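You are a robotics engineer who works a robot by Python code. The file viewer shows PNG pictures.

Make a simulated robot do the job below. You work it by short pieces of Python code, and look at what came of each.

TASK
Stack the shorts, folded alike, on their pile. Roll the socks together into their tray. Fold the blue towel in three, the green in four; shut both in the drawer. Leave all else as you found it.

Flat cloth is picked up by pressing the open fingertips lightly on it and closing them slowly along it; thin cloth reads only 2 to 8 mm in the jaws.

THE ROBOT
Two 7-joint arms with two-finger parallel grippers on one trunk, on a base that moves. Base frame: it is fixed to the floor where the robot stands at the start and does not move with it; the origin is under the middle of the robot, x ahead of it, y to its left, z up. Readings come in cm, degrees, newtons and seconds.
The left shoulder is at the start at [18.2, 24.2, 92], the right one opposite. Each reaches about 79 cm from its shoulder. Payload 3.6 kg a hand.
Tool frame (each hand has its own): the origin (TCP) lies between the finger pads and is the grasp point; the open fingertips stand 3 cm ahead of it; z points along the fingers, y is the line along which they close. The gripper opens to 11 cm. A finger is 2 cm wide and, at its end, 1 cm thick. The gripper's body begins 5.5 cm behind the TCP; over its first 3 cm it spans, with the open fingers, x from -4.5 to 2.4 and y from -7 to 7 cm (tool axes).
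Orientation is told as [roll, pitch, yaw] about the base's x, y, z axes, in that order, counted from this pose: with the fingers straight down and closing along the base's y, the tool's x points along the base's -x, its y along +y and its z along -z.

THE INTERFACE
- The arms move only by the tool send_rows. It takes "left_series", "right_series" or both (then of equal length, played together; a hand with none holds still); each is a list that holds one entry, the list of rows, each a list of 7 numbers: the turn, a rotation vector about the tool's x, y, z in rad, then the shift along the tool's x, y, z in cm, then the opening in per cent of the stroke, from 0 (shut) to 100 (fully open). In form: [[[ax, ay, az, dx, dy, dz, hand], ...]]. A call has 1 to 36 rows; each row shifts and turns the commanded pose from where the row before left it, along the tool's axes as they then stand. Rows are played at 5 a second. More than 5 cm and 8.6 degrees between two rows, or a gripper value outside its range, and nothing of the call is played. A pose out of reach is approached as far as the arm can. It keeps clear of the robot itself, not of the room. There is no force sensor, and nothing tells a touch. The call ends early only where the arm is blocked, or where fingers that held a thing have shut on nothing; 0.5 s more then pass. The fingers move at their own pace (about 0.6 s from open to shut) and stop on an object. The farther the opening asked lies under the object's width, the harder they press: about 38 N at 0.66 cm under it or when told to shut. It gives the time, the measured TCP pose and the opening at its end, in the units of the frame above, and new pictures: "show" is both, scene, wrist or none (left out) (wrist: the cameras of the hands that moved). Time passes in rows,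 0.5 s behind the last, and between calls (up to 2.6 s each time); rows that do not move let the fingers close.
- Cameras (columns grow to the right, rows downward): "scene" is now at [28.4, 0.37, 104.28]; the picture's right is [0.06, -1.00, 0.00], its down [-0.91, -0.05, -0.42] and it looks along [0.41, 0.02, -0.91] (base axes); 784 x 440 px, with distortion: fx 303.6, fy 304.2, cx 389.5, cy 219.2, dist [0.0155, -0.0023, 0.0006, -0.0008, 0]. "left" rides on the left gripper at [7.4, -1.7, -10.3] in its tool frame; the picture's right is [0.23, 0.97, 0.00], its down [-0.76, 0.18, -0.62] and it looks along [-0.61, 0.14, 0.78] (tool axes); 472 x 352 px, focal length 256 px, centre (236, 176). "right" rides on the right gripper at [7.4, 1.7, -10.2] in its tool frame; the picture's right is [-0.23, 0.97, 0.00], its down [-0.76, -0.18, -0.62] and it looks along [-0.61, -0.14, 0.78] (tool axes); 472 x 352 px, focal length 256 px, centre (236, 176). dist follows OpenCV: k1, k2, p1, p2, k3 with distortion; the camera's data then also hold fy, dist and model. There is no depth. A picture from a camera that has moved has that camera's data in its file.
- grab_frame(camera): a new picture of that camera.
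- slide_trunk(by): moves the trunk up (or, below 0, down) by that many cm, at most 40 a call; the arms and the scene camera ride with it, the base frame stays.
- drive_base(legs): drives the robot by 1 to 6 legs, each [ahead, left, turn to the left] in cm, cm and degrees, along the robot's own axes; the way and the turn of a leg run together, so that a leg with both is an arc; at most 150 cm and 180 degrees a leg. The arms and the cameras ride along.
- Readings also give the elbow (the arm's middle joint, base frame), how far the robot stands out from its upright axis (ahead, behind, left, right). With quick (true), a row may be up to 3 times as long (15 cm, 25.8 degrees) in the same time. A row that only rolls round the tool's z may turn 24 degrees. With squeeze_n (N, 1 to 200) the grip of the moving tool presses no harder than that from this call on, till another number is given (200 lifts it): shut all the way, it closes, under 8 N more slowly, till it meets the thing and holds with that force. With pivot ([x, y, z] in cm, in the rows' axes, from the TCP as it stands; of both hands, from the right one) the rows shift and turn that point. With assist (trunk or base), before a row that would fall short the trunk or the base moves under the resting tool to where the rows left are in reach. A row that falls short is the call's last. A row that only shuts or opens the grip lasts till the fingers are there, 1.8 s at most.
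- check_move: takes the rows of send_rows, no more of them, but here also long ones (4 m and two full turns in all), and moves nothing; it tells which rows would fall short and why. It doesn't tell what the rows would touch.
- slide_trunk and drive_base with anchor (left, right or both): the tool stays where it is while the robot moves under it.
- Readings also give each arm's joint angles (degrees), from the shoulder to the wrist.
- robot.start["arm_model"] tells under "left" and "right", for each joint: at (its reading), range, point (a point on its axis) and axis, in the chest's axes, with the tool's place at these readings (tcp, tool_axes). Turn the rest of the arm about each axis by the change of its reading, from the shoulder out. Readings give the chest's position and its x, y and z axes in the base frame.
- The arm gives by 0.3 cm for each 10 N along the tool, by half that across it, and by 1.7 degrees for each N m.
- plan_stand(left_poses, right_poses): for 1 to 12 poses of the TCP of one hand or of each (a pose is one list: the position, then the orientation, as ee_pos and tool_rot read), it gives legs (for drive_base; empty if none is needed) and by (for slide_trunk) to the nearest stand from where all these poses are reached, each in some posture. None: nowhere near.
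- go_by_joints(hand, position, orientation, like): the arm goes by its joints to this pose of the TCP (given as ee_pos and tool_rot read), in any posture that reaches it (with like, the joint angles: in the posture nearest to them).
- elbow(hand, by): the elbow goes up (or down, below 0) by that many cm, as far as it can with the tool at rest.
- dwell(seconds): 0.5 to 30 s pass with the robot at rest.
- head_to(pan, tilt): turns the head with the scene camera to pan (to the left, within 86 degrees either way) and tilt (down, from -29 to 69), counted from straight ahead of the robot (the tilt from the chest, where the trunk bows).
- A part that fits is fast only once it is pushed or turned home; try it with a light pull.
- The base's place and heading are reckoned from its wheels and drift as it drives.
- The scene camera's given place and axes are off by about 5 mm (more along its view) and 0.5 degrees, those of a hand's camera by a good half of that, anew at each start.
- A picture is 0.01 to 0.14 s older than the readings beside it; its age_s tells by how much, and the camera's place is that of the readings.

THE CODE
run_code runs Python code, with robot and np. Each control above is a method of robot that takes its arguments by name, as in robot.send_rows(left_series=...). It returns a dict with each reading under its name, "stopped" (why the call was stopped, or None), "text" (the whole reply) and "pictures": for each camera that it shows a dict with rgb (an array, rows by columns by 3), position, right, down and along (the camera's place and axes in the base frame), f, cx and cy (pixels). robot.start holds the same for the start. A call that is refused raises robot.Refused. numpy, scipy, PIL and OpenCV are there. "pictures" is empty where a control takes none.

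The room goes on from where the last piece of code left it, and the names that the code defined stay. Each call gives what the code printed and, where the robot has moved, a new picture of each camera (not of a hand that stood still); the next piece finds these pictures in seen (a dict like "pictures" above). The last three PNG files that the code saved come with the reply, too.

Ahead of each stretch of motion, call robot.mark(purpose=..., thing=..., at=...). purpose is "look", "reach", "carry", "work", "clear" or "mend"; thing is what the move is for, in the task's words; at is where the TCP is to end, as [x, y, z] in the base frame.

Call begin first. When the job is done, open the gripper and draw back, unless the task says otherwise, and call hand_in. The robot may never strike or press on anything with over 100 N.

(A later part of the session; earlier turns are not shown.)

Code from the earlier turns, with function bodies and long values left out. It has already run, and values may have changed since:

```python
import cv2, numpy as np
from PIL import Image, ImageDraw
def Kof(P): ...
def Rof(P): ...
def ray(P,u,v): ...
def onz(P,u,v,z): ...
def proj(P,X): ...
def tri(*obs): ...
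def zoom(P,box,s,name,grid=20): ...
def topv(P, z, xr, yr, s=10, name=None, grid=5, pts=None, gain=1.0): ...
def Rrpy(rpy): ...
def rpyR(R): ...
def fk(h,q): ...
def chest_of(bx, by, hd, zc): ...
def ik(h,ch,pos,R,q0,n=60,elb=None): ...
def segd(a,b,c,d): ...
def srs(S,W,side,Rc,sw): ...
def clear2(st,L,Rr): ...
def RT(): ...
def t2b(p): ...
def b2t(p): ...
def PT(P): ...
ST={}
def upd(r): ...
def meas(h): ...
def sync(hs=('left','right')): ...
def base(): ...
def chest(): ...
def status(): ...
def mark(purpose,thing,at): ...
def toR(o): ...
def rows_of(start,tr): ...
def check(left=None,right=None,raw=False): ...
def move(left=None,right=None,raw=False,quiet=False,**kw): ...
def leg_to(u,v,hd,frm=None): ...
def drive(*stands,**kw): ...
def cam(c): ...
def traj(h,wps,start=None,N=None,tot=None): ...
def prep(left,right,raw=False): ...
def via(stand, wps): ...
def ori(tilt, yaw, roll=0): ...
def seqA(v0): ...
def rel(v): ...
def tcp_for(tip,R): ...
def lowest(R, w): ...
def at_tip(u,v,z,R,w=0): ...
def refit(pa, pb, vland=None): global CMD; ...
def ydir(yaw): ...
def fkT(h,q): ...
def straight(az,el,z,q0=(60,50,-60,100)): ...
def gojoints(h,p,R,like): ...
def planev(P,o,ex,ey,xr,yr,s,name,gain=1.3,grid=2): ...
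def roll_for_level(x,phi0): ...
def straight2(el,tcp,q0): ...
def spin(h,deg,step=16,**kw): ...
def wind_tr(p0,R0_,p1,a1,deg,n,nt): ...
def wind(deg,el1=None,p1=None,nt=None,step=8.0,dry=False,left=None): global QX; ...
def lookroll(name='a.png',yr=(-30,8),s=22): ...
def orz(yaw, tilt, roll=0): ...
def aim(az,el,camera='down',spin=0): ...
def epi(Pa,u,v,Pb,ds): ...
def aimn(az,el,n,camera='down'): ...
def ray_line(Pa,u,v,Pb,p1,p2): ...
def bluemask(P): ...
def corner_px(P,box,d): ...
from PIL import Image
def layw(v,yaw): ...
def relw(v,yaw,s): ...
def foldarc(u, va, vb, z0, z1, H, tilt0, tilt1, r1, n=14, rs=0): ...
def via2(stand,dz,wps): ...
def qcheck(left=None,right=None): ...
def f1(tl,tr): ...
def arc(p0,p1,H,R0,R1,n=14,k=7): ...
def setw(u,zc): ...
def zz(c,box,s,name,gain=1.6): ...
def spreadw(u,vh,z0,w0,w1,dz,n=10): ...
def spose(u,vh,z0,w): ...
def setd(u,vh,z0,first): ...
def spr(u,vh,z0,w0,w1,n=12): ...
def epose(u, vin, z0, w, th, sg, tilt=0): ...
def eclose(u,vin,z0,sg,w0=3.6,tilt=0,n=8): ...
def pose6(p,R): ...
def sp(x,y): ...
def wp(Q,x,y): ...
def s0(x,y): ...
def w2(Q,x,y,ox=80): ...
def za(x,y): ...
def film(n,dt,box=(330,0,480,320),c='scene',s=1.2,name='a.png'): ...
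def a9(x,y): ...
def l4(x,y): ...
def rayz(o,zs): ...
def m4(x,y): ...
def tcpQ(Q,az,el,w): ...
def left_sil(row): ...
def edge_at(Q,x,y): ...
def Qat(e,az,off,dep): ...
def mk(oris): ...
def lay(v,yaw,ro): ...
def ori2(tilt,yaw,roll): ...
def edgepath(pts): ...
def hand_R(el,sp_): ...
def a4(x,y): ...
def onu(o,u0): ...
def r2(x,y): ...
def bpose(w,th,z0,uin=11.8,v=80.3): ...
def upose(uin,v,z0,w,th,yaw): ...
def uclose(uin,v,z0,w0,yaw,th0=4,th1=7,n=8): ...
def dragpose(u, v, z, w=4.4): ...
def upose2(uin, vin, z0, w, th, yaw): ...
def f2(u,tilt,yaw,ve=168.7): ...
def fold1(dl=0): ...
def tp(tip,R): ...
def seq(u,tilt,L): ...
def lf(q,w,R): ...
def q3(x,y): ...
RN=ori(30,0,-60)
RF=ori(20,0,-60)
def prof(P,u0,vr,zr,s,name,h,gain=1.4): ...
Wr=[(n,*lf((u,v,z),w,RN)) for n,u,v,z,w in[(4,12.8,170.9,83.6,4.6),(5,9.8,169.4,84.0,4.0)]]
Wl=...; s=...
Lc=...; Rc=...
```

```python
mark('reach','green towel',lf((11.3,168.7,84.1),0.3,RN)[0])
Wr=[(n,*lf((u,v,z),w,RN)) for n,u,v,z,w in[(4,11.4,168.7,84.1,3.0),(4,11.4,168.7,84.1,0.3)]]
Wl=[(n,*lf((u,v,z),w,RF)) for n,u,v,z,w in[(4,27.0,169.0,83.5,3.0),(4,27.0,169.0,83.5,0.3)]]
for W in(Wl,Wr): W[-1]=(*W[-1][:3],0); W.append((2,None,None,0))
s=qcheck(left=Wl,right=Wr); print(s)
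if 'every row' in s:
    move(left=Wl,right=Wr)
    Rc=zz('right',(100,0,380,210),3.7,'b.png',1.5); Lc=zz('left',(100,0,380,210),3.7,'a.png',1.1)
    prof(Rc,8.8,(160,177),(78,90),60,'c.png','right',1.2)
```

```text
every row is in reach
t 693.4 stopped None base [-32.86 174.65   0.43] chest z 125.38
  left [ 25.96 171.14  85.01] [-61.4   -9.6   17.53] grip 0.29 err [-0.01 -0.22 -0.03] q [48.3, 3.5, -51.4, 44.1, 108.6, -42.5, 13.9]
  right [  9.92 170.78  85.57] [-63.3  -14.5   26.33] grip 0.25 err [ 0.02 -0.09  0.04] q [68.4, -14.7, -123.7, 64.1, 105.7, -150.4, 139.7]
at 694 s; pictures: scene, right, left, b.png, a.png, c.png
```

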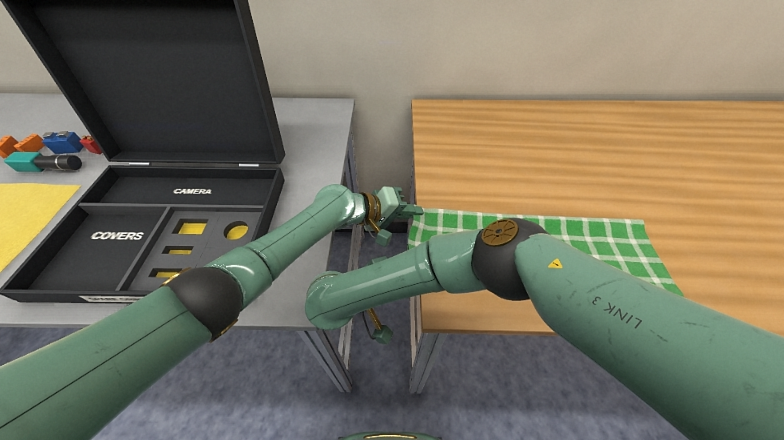

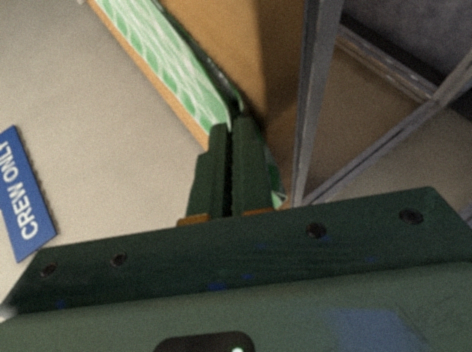

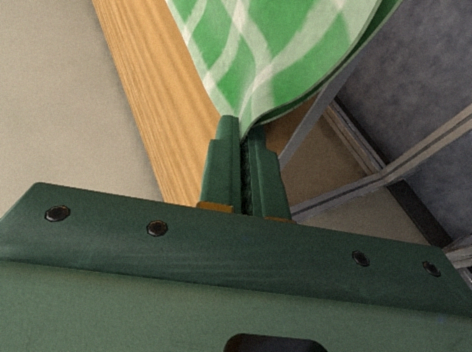

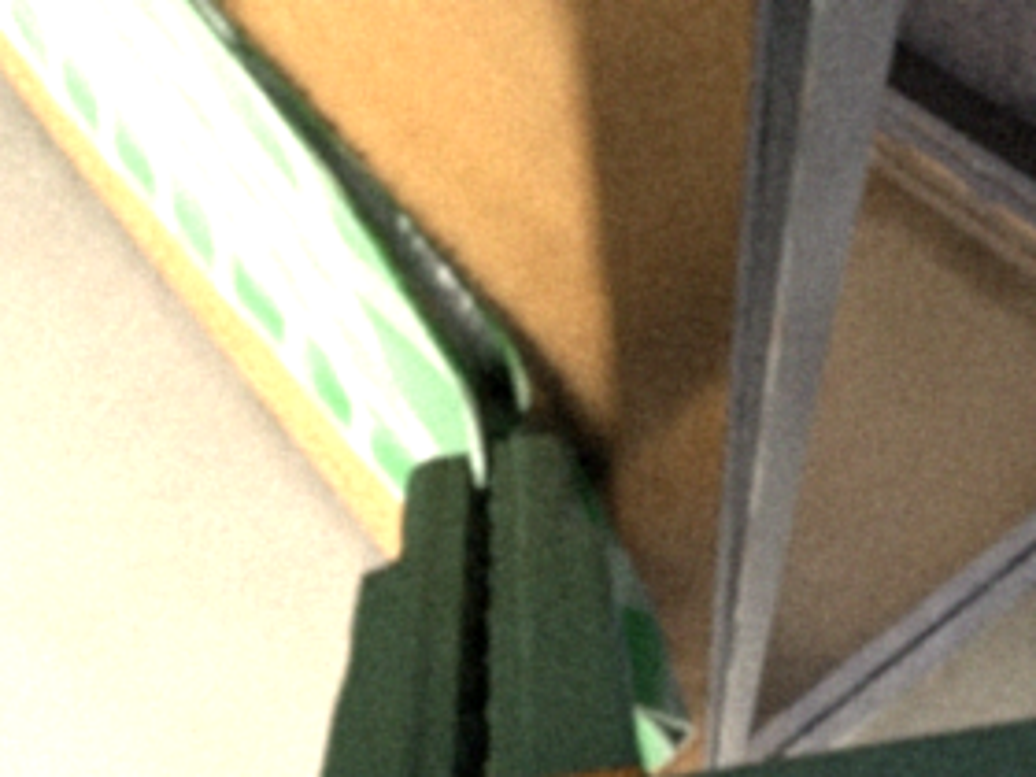

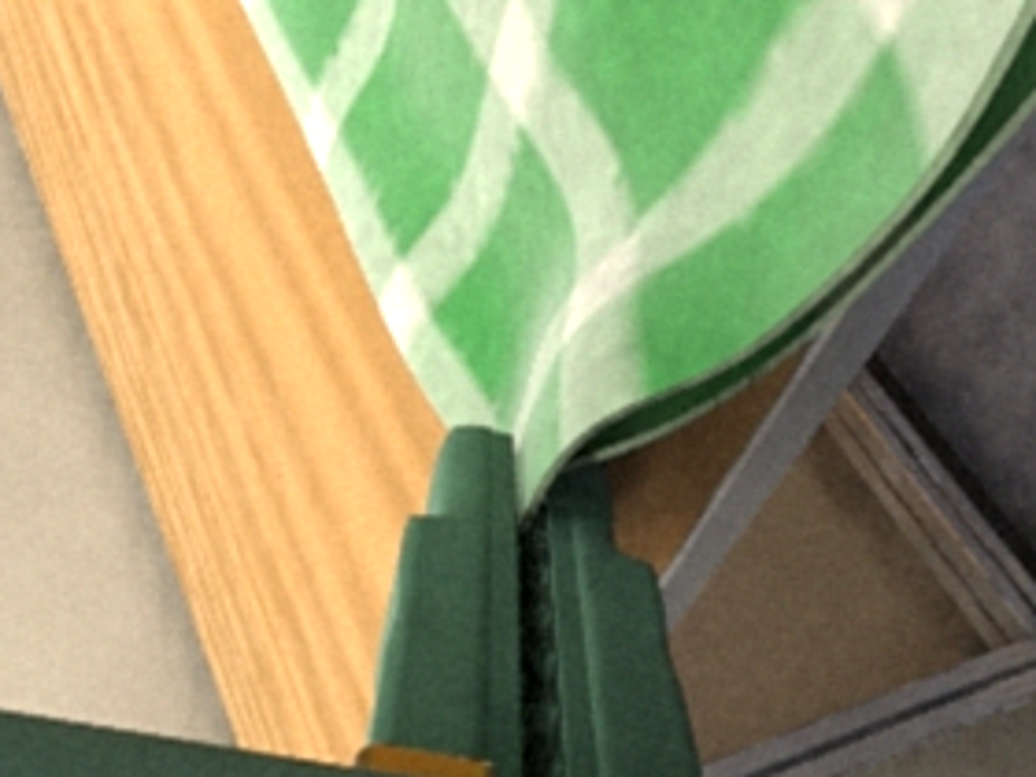

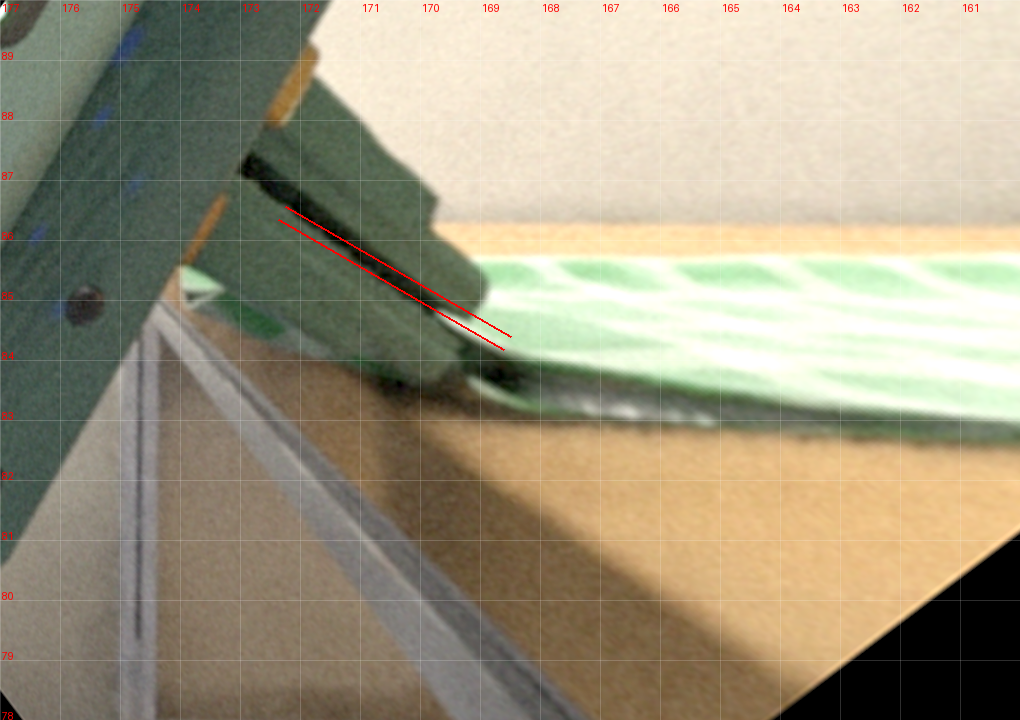

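```python
mark('work','green towel',(10,163,107))
Wl=seq(27.0,20,[(3,168.6,87.5,-52,0),(5,167.3,95,-28,0)]); Wr=seq(11.4,30,[(3,168.3,88,-52,0),(5,167.0,95.4,-28,0)])
s=qcheck(left=Wl,right=Wr); print(s)
if 'every row' in s:
    move(left=Wl,right=Wr)
    Rc=zz('right',(100,0,380,210),3.7,'b.png',1.4); Lc=zz('left',(100,0,380,210),3.7,'a.png',1.1)
```

```text
every row is in reach
t 695.6 stopped None base [-32.86 174.65   0.43] chest z 125.45
  left [ 25.96 168.41  97.48] [-29.4  -17.5    9.93] grip 0.29 err [-0.02 -0.22 -0.01] q [73.6, 5.7, -77.2, 66.6, 80.4, -66.7, 82.5]
  right [  9.9  168.16  97.74] [-31.7  -26.5   15.43] grip 0.25 err [ 0.   -0.06  0.05] q [91.2, 9.2, -110.8, 109.9, 102.3, -131.4, 145.0]
at 696 s; pictures: scene, right, left, b.png, a.png
```

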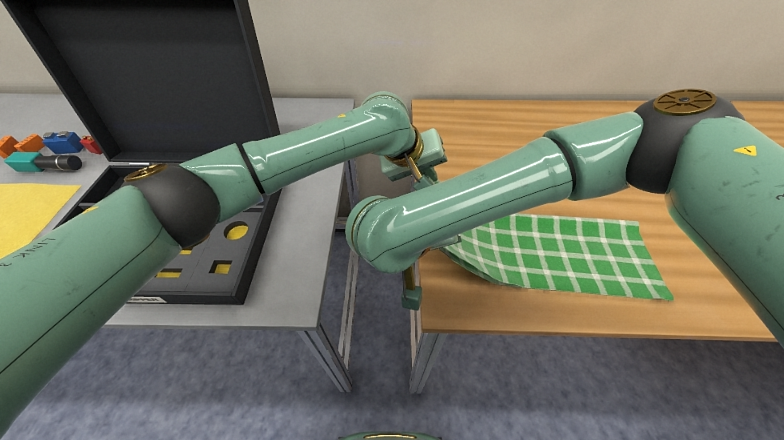

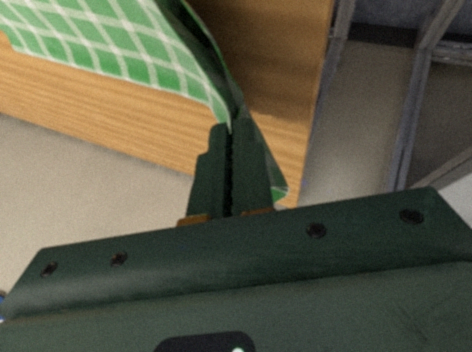

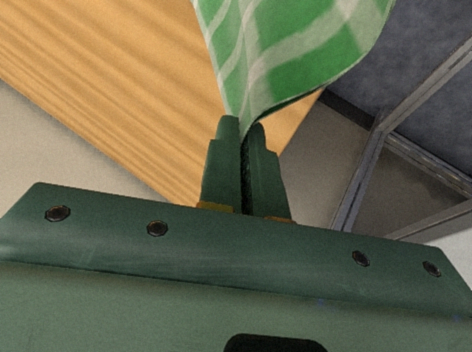

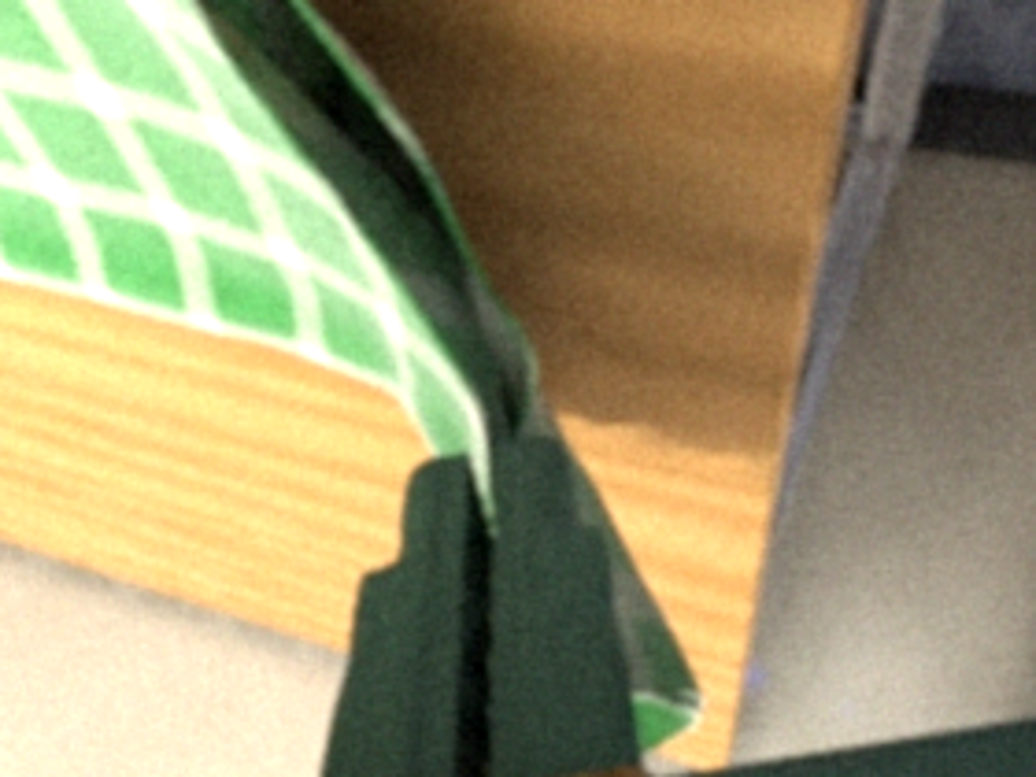

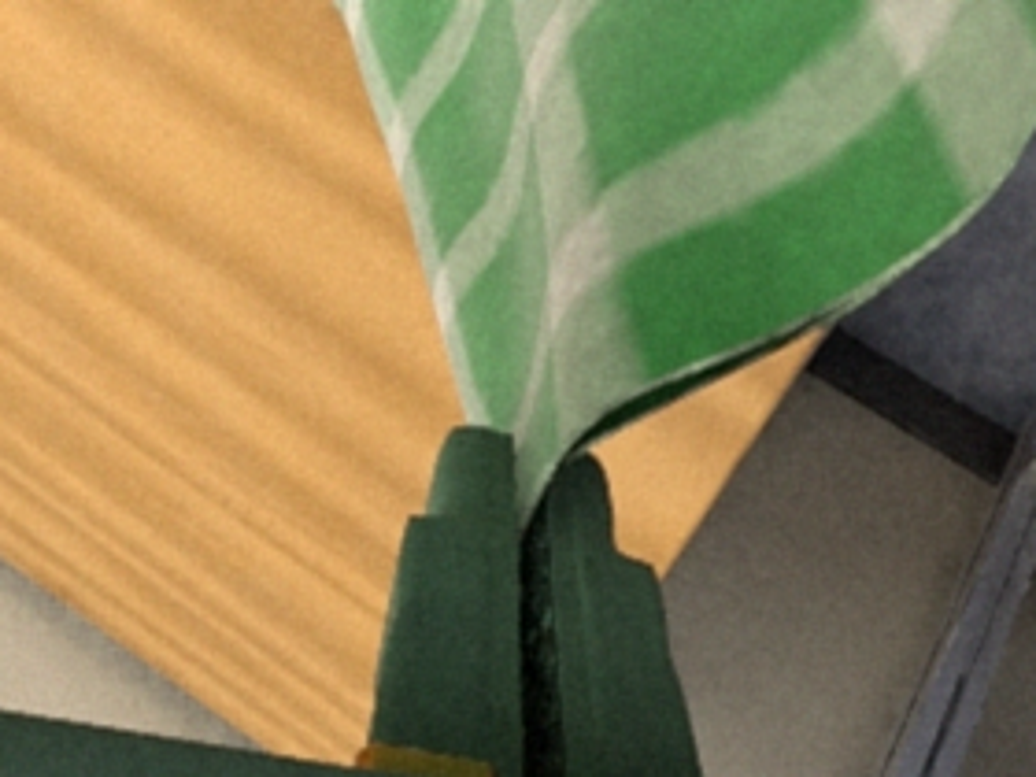

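```python
Wl=seq(25.6,20,[(6,163,104.3,0,0)]); Wr=seq(9.7,32,[(6,163,104.7,0,0)])
s=qcheck(left=Wl,right=Wr); print(s)
if 'every row' in s:
    move(left=Wl,right=Wr)
    S=zz('scene',(350,120,700,350),3.2,'a.png',1.2)
    topv(S,82.4,(-2,40),(110,175),s=16,name='c.png',grid=5,gain=1.2)
```

```text
every row is in reach
t 697.7 stopped None base [-32.86 174.65   0.43] chest z 125.44
  left [ 24.66 162.84 107.08] [  0.2  -19.7    0.13] grip 0.29 err [ 0.09 -0.16 -0.04] q [91.3, -20.5, -81.0, 39.3, 93.6, -100.6, 90.3]
  right [  8.16 163.   107.27] [ -0.4  -32.2    0.23] grip 0.25 err [ 0.05 -0.    0.03] q [92.6, 38.2, -91.6, 136.2, 92.7, -115.5, 135.9]
at 698 s; pictures: scene, right, left, a.png, c.png
```

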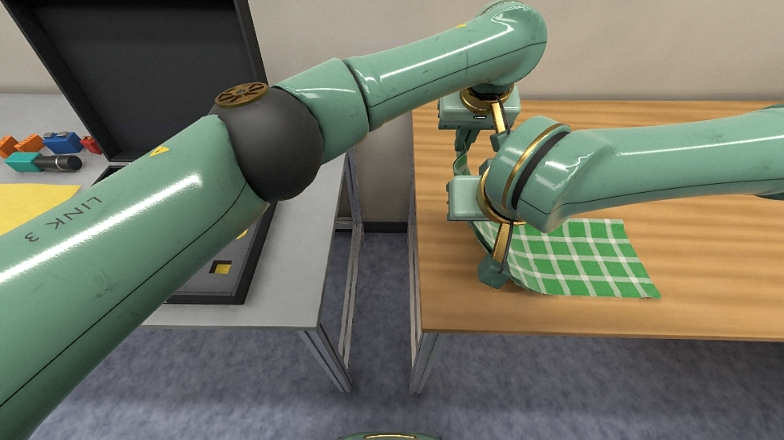

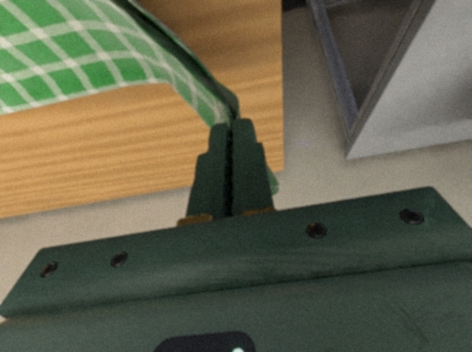

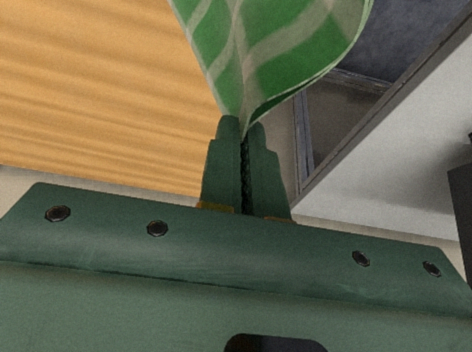

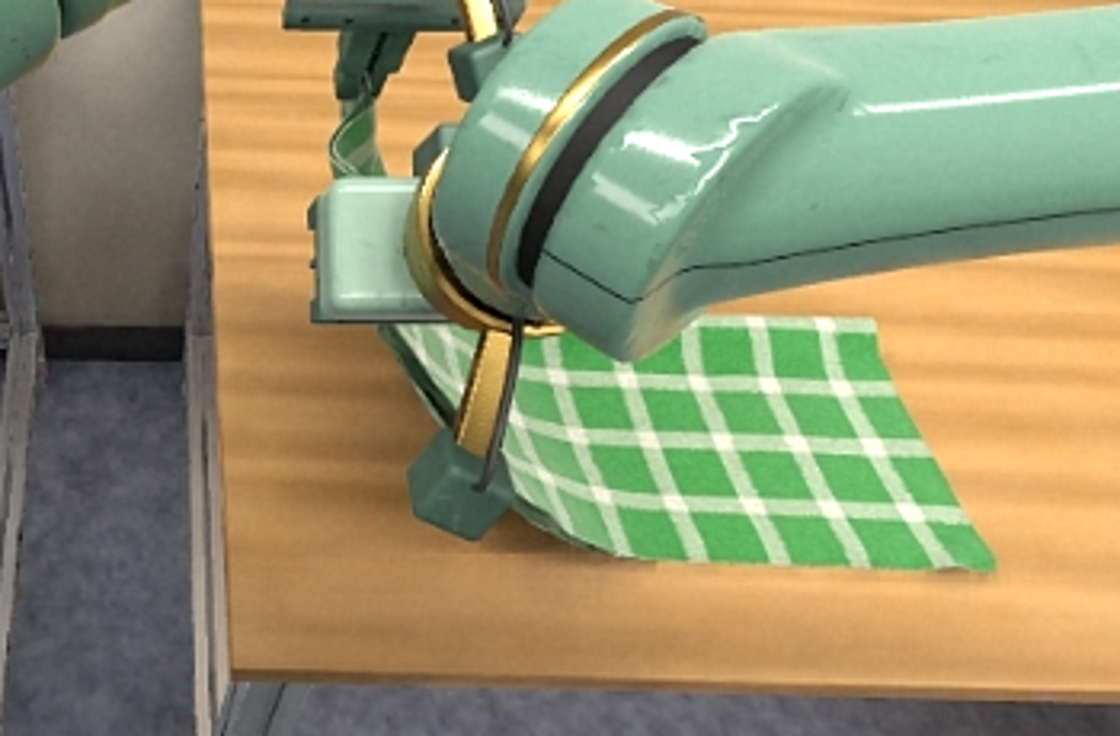

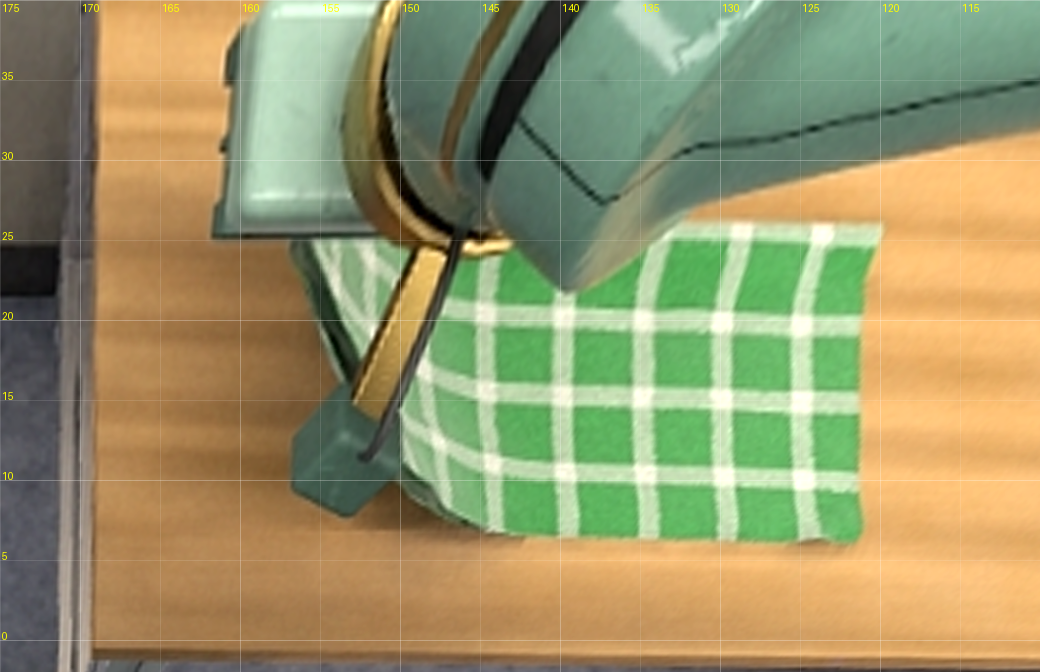

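```python
for st in[(-30,131,0),(-27,131,0),(-30,129.5,0)]:
    for e in(8,15):
        P2=[(8,150,104.5,0,0),(2,147,107.5,0,0),(4,136,97,e/2,0),(4,124,83.8,e,0)]
        print(st,e,qcheck(left=via(st,seq(24,20,P2)),right=via(st,seq(8.3,32,P2)))[:230])
```

```text
(-30, 131, 0) 8 every row is in reach
(-30, 131, 0) 15 every row is in reach
(-27, 131, 0) 8 right hand would fall short: row 23, 24, 25, 26, 27, 28, 29, 30 (row 23: the arm would meet the robot's body; short by 0.4 cm and 0.0 degrees
(-27, 131, 0) 15 right hand would fall short: row 23, 24, 25, 26, 27, 28, 29, 30 (row 23: the arm would meet the robot's body; short by 1.4 cm and 1.0 degrees
(-30, 129.5, 0) 8 right hand would fall short: row 12, 13 (row 12: joint 2 at its end (1 is at the shoulder); short by 0.3 cm and 0.0 degrees
(-30, 129.5, 0) 15 right hand would fall short: row 12, 13 (row 12: joint 2 at its end (1 is at the shoulder); short by 0.3 cm and 0.0 degrees
at 698 s; pictures: scene
```

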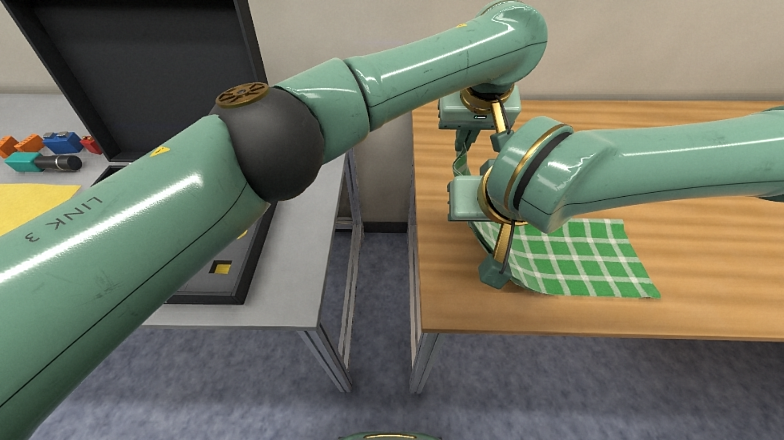

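```python
mark('work','green towel',(7.5,150,107.3))
b=base(); drive((b[0]-0.8,b[1]-13,b[2]))
drive((-31.5,131.8,0.3),anchor='both')
S=zz('scene',(200,100,560,350),3.2,'a.png',1.2)
topv(S,82.4,(-2,40),(110,175),s=16,name='c.png',grid=5,gain=1.2)
```

```text
t 700.2 stopped None base [-33.42 161.37   0.23] chest z 125.47
  left [ 23.75 149.3  107.14] [  0.1  -19.7    0.03] grip 0.29 err [0. 0. 0.] q [91.3, -20.7, -81.0, 39.1, 93.6, -100.5, 90.2]
  right [  7.24 149.5  107.28] [  0.1  -32.2   -0.17] grip 0.25 err [0. 0. 0.] q [92.4, 38.5, -91.4, 136.3, 92.3, -115.1, 135.6]
t 706.7 stopped None base [-31.78 133.03   0.33] chest z 125.38
  left [ 23.72 150.01 107.14] [  0.1  -19.8   -0.17] grip 0.29 err [0. 0. 0.] q [86.2, 35.7, -77.7, 97.0, 99.9, -106.2, 92.5]
  right [  7.2  150.25 107.28] [  0.   -32.2   -0.27] grip 0.25 err [0. 0. 0.] q [95.0, -19.0, -93.0, 87.3, 99.0, -118.8, 146.0]
at 707 s; pictures: scene, right, left, a.png, c.png
```

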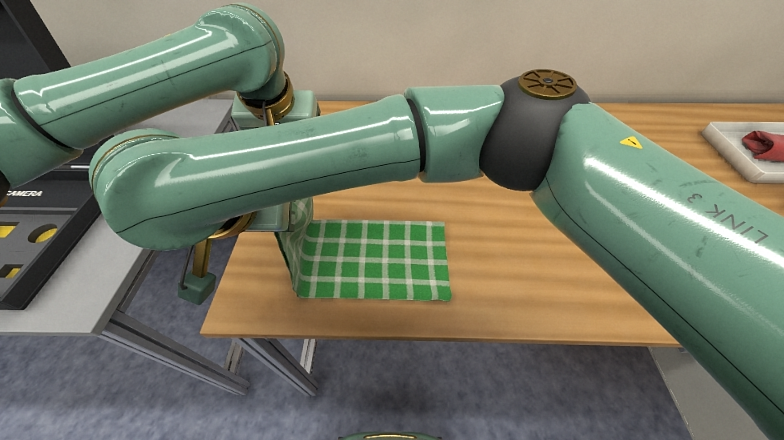

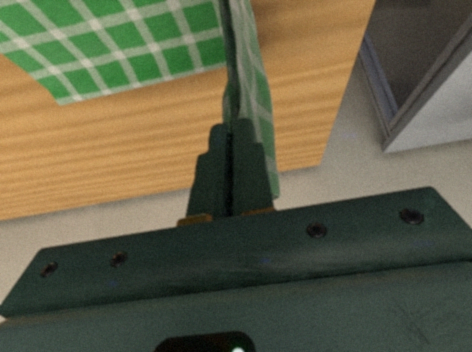

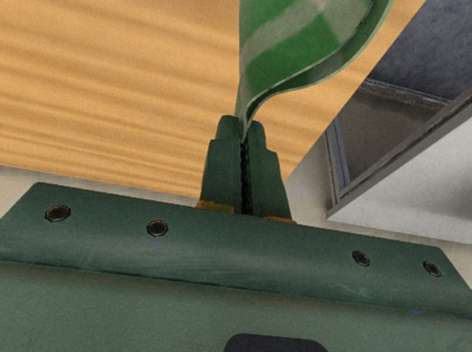

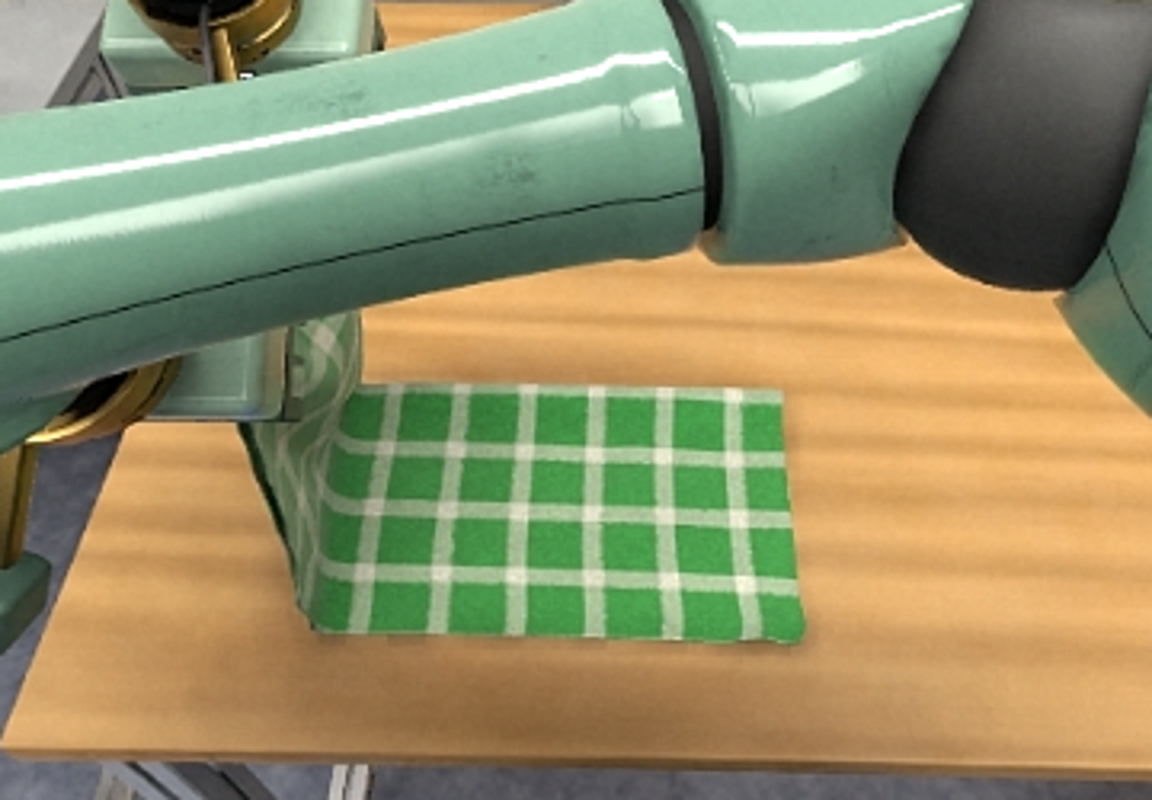

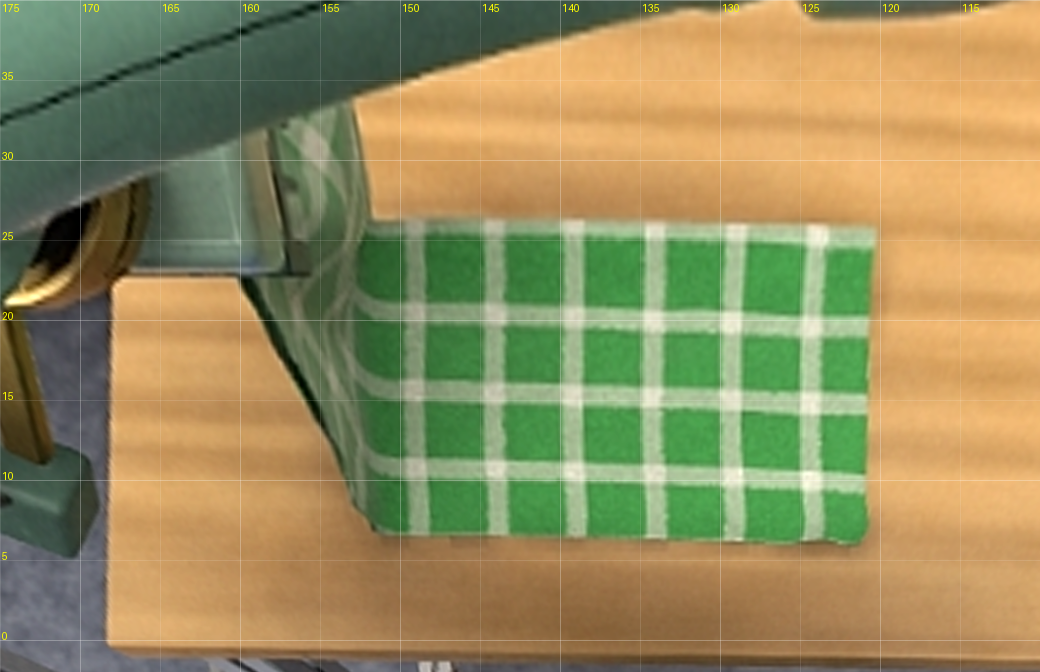

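```python
Rc=cam('right'); print('far corner',onz(Rc,60,104,83.3),'table edge',onz(Rc,345,100,82.4))
mark('work','green towel',(7,124,87))
P2=[(3,147.5,108.3,0,0),(5,137,98.5,4,0),(4,127.5,88.3,8,0)]
Wl=seq(24.0,20,P2); Wr=seq(8.2,32,[(n,v,z+0.3,r,g) for n,v,z,r,g in P2])
s=qcheck(left=Wl,right=Wr); print(s)
if 'every row' in s:
    move(left=Wl,right=Wr)
    S=zz('scene',(250,120,560,350),3.4,'a.png',1.2)
    Rc=zz('right',(0,0,472,260),2.2,'b.png',1.2); Lc=zz('left',(0,0,472,260),2.2,'c.png',1.1)
```

```text
far corner [ 25.08 120.04  83.3 ] table edge [ 43.88 168.89  82.4 ]
every row is in reach
t 709.7 stopped None base [-31.78 133.03   0.33] chest z 125.34
  left [ 22.89 127.06  91.14] [  8.5  -20.    -2.77] grip 0.29 err [-0.09 -0.05  0.05] q [74.8, -9.8, -90.9, 54.1, 78.7, -95.5, 96.8]
  right [  6.54 127.07  91.07] [  9.1  -31.5   -4.67] grip 0.22 err [-0.07 -0.07 -0.05] q [74.2, 27.4, -107.7, 124.6, 55.4, -98.2, 141.0]
at 710 s; pictures: scene, right, left, a.png, b.png, c.png
```

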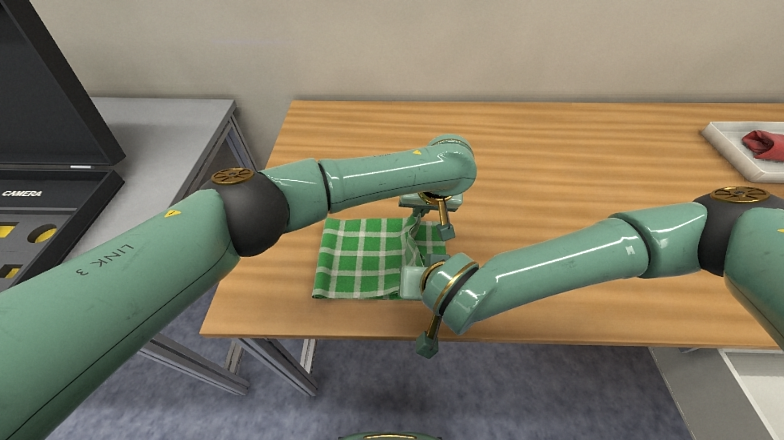

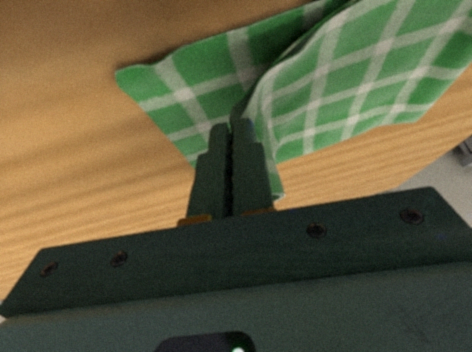

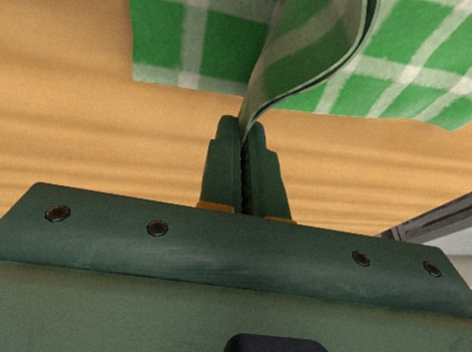

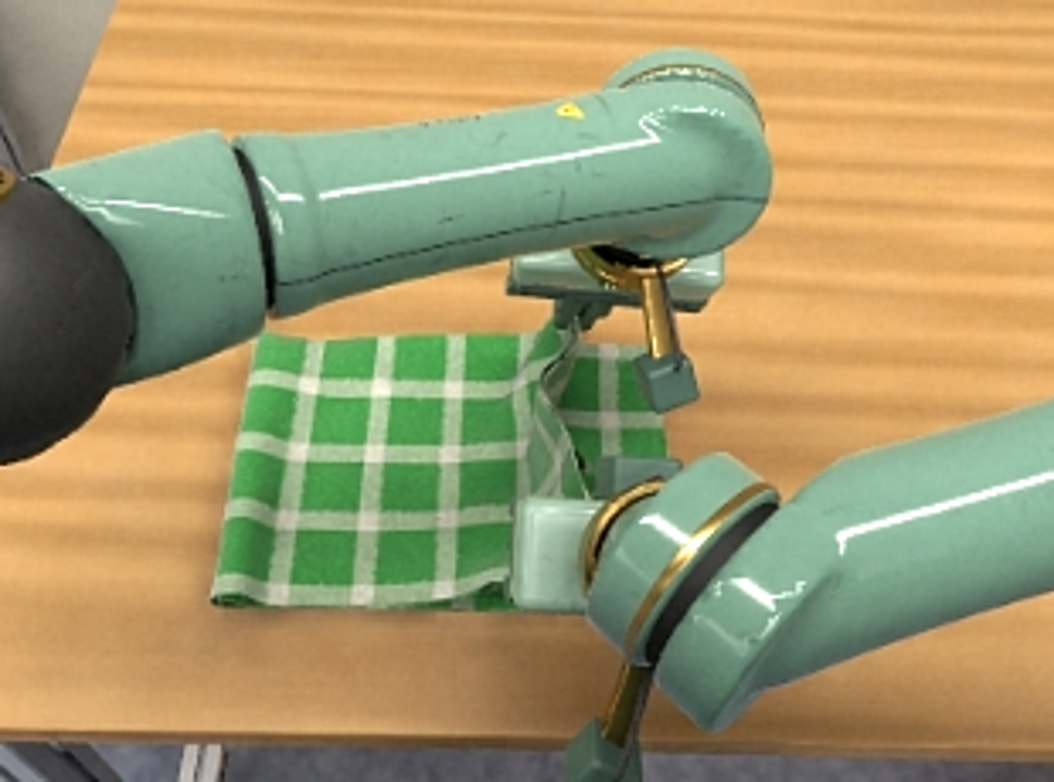

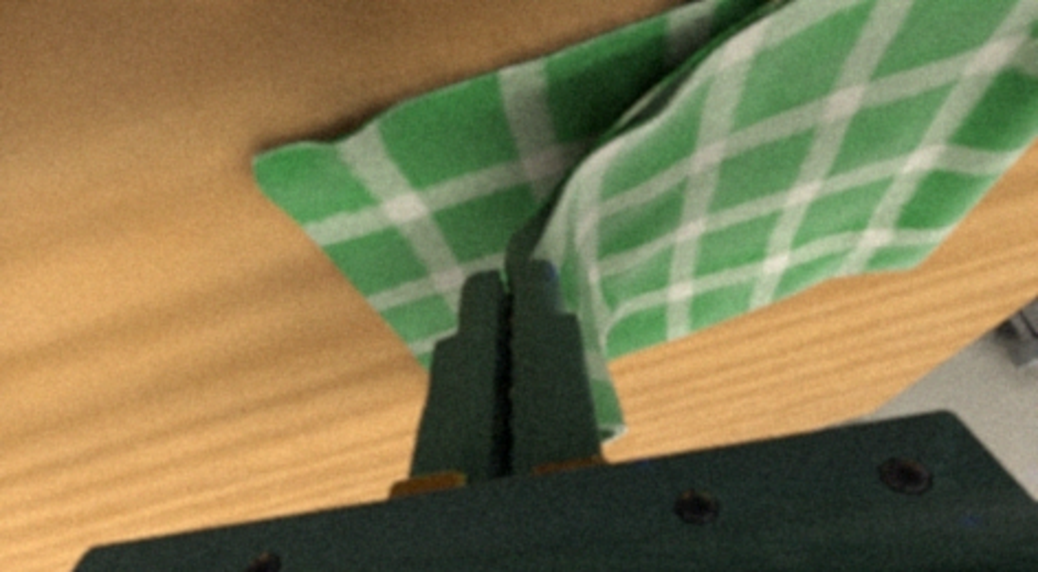

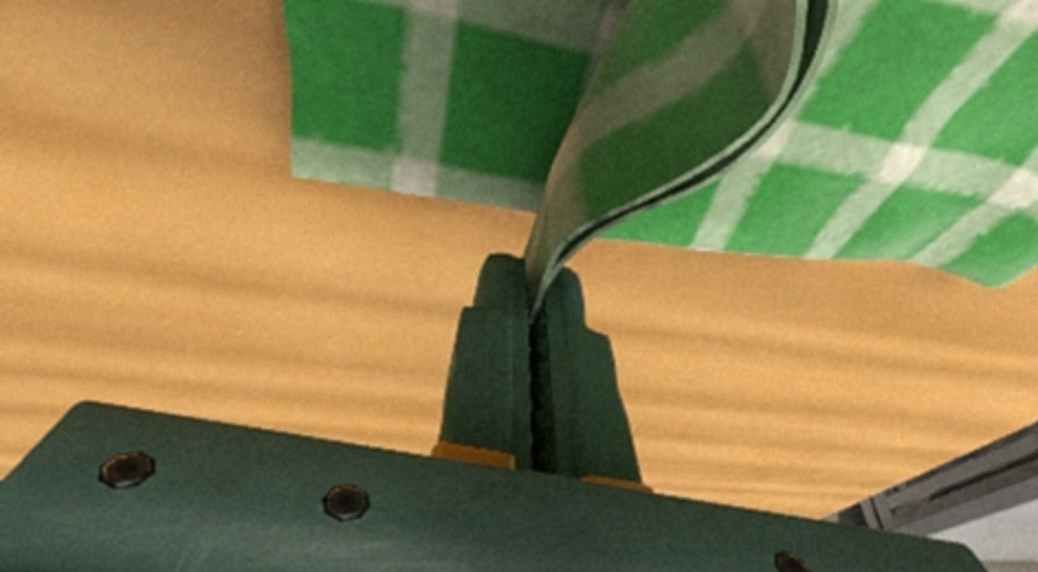

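```python
print('near corner',onz(Rc,255/2.2,158/2.2,82.9),'hem',onz(Rc,500/2.2,70/2.2,82.8),'end edge',onz(Rc,370/2.2,300/2.2,82.8))
print('far corner',onz(Lc,293/2.2,178/2.2,82.9),onz(Lc,293/2.2,178/2.2,83.4),'end edge',onz(Lc,285/2.2,5/2.2,82.5))
print('stripes top layer (R)',[onz(Rc,x/2.2,y/2.2,83.0).round(1) for x,y in[(710,160),(845,100),(985,60),(688,228),(680,293)]])
topv(S,82.8,(0,35),(112,158),s=22,name='c.png',grid=5,gain=1.2)
```

```text
near corner [  6.03 121.72  82.9 ] hem [  6.23 128.91  82.8 ] end edge [ 14.39 121.23  82.8 ]
far corner [ 25.44 120.98  82.9 ] [ 25.  121.1  83.4] end edge [ 20.49 121.31  82.5 ]
stripes top layer (R) [array([ 12.7, 135.4,  83. ]), array([ 12. , 140.1,  83. ]), array([ 12.4, 145. ,  83. ]), array([ 16.7, 134.9,  83. ]), array([ 22.6, 135. ,  83. ])]
at 710 s; pictures: c.png
```

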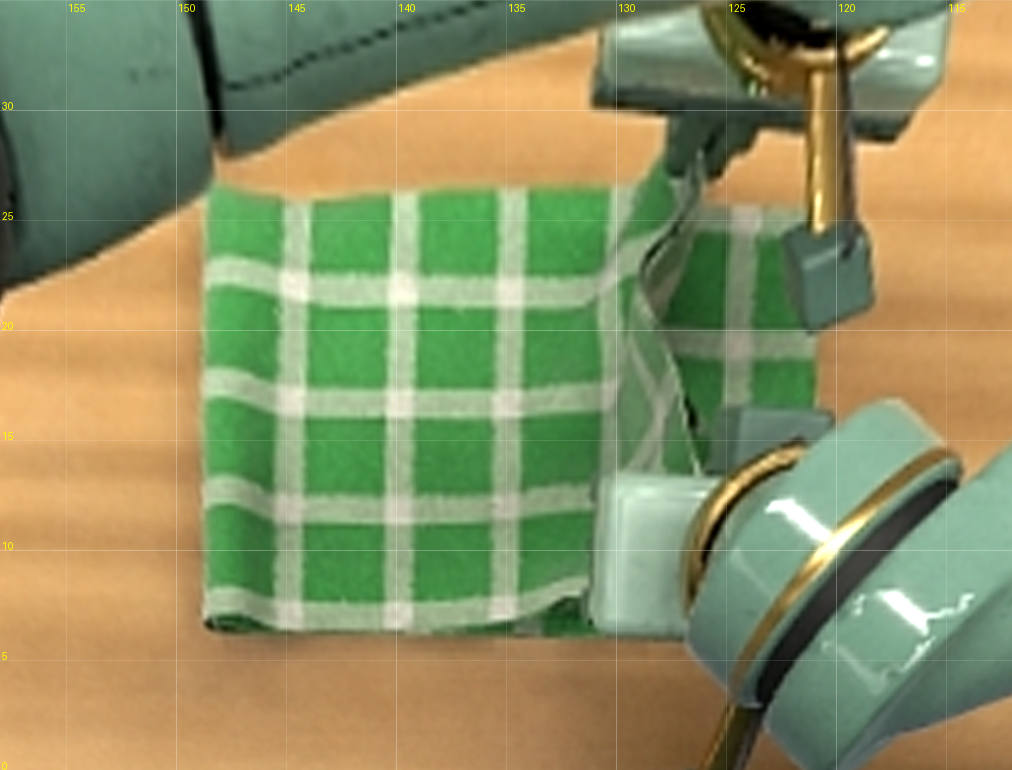

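```python
for rl in(14,10,6):
    Wl=seq(23.8,20,[(4,123.7,84.0,rl,0),(3,122.6,84.0,rl-2,22),(4,119.3,84.6,-6,24),(3,118.8,90,-8,28)])
    Wr=seq(7.3,30,[(4,123.6,84.6,20,0),(3,122.6,84.4,20,22),(4,119.0,85.1,18,24),(3,116,91,12,28)])
    s=qcheck(left=Wl,right=Wr); print(rl,s[:250])
```

```text
14 left hand would fall short: row 3, 4 (row 3: joint 2 at its end (1 is at the shoulder); short by 0.9 cm and 1.0 degrees
10 left hand would fall short: row 4 (row 4: joint 2 at its end (1 is at the shoulder); short by 0.7 cm and 1.0 degrees
6 every row is in reach
at 710 s; pictures: scene
```

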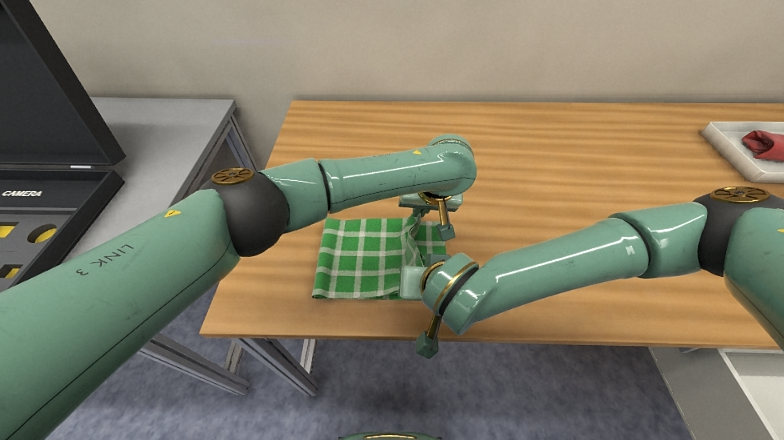

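```python
mark('work','green towel',(6,123,87))
Wl=seq(23.8,20,[(4,123.7,84.0,6,0)]); Wr=seq(7.4,30,[(4,123.6,84.6,20,0)])
move(left=Wl,right=Wr)
S=zz('scene',(280,150,520,340),4.4,'a.png',1.2)
Rc=zz('right',(0,0,472,260),2.2,'b.png',1.3); Lc=zz('left',(0,0,472,260),2.2,'c.png',1.1)
```

```text
t 711.4 stopped None base [-31.78 133.03   0.33] chest z 125.42
  left [ 22.77 123.42  86.78] [  6.4  -19.8   -2.27] grip 0.29 err [-0.    0.02 -0.02] q [70.1, -21.6, -91.8, 32.4, 72.9, -82.3, 86.0]
  right [  5.89 122.65  87.02] [ 23.   -28.2  -11.17] grip 0.22 err [-0.01 -0.07 -0.02] q [68.8, 42.1, -111.3, 124.9, 31.9, -70.4, 133.9]
at 711 s; pictures: scene, right, left, a.png, b.png, c.png
```

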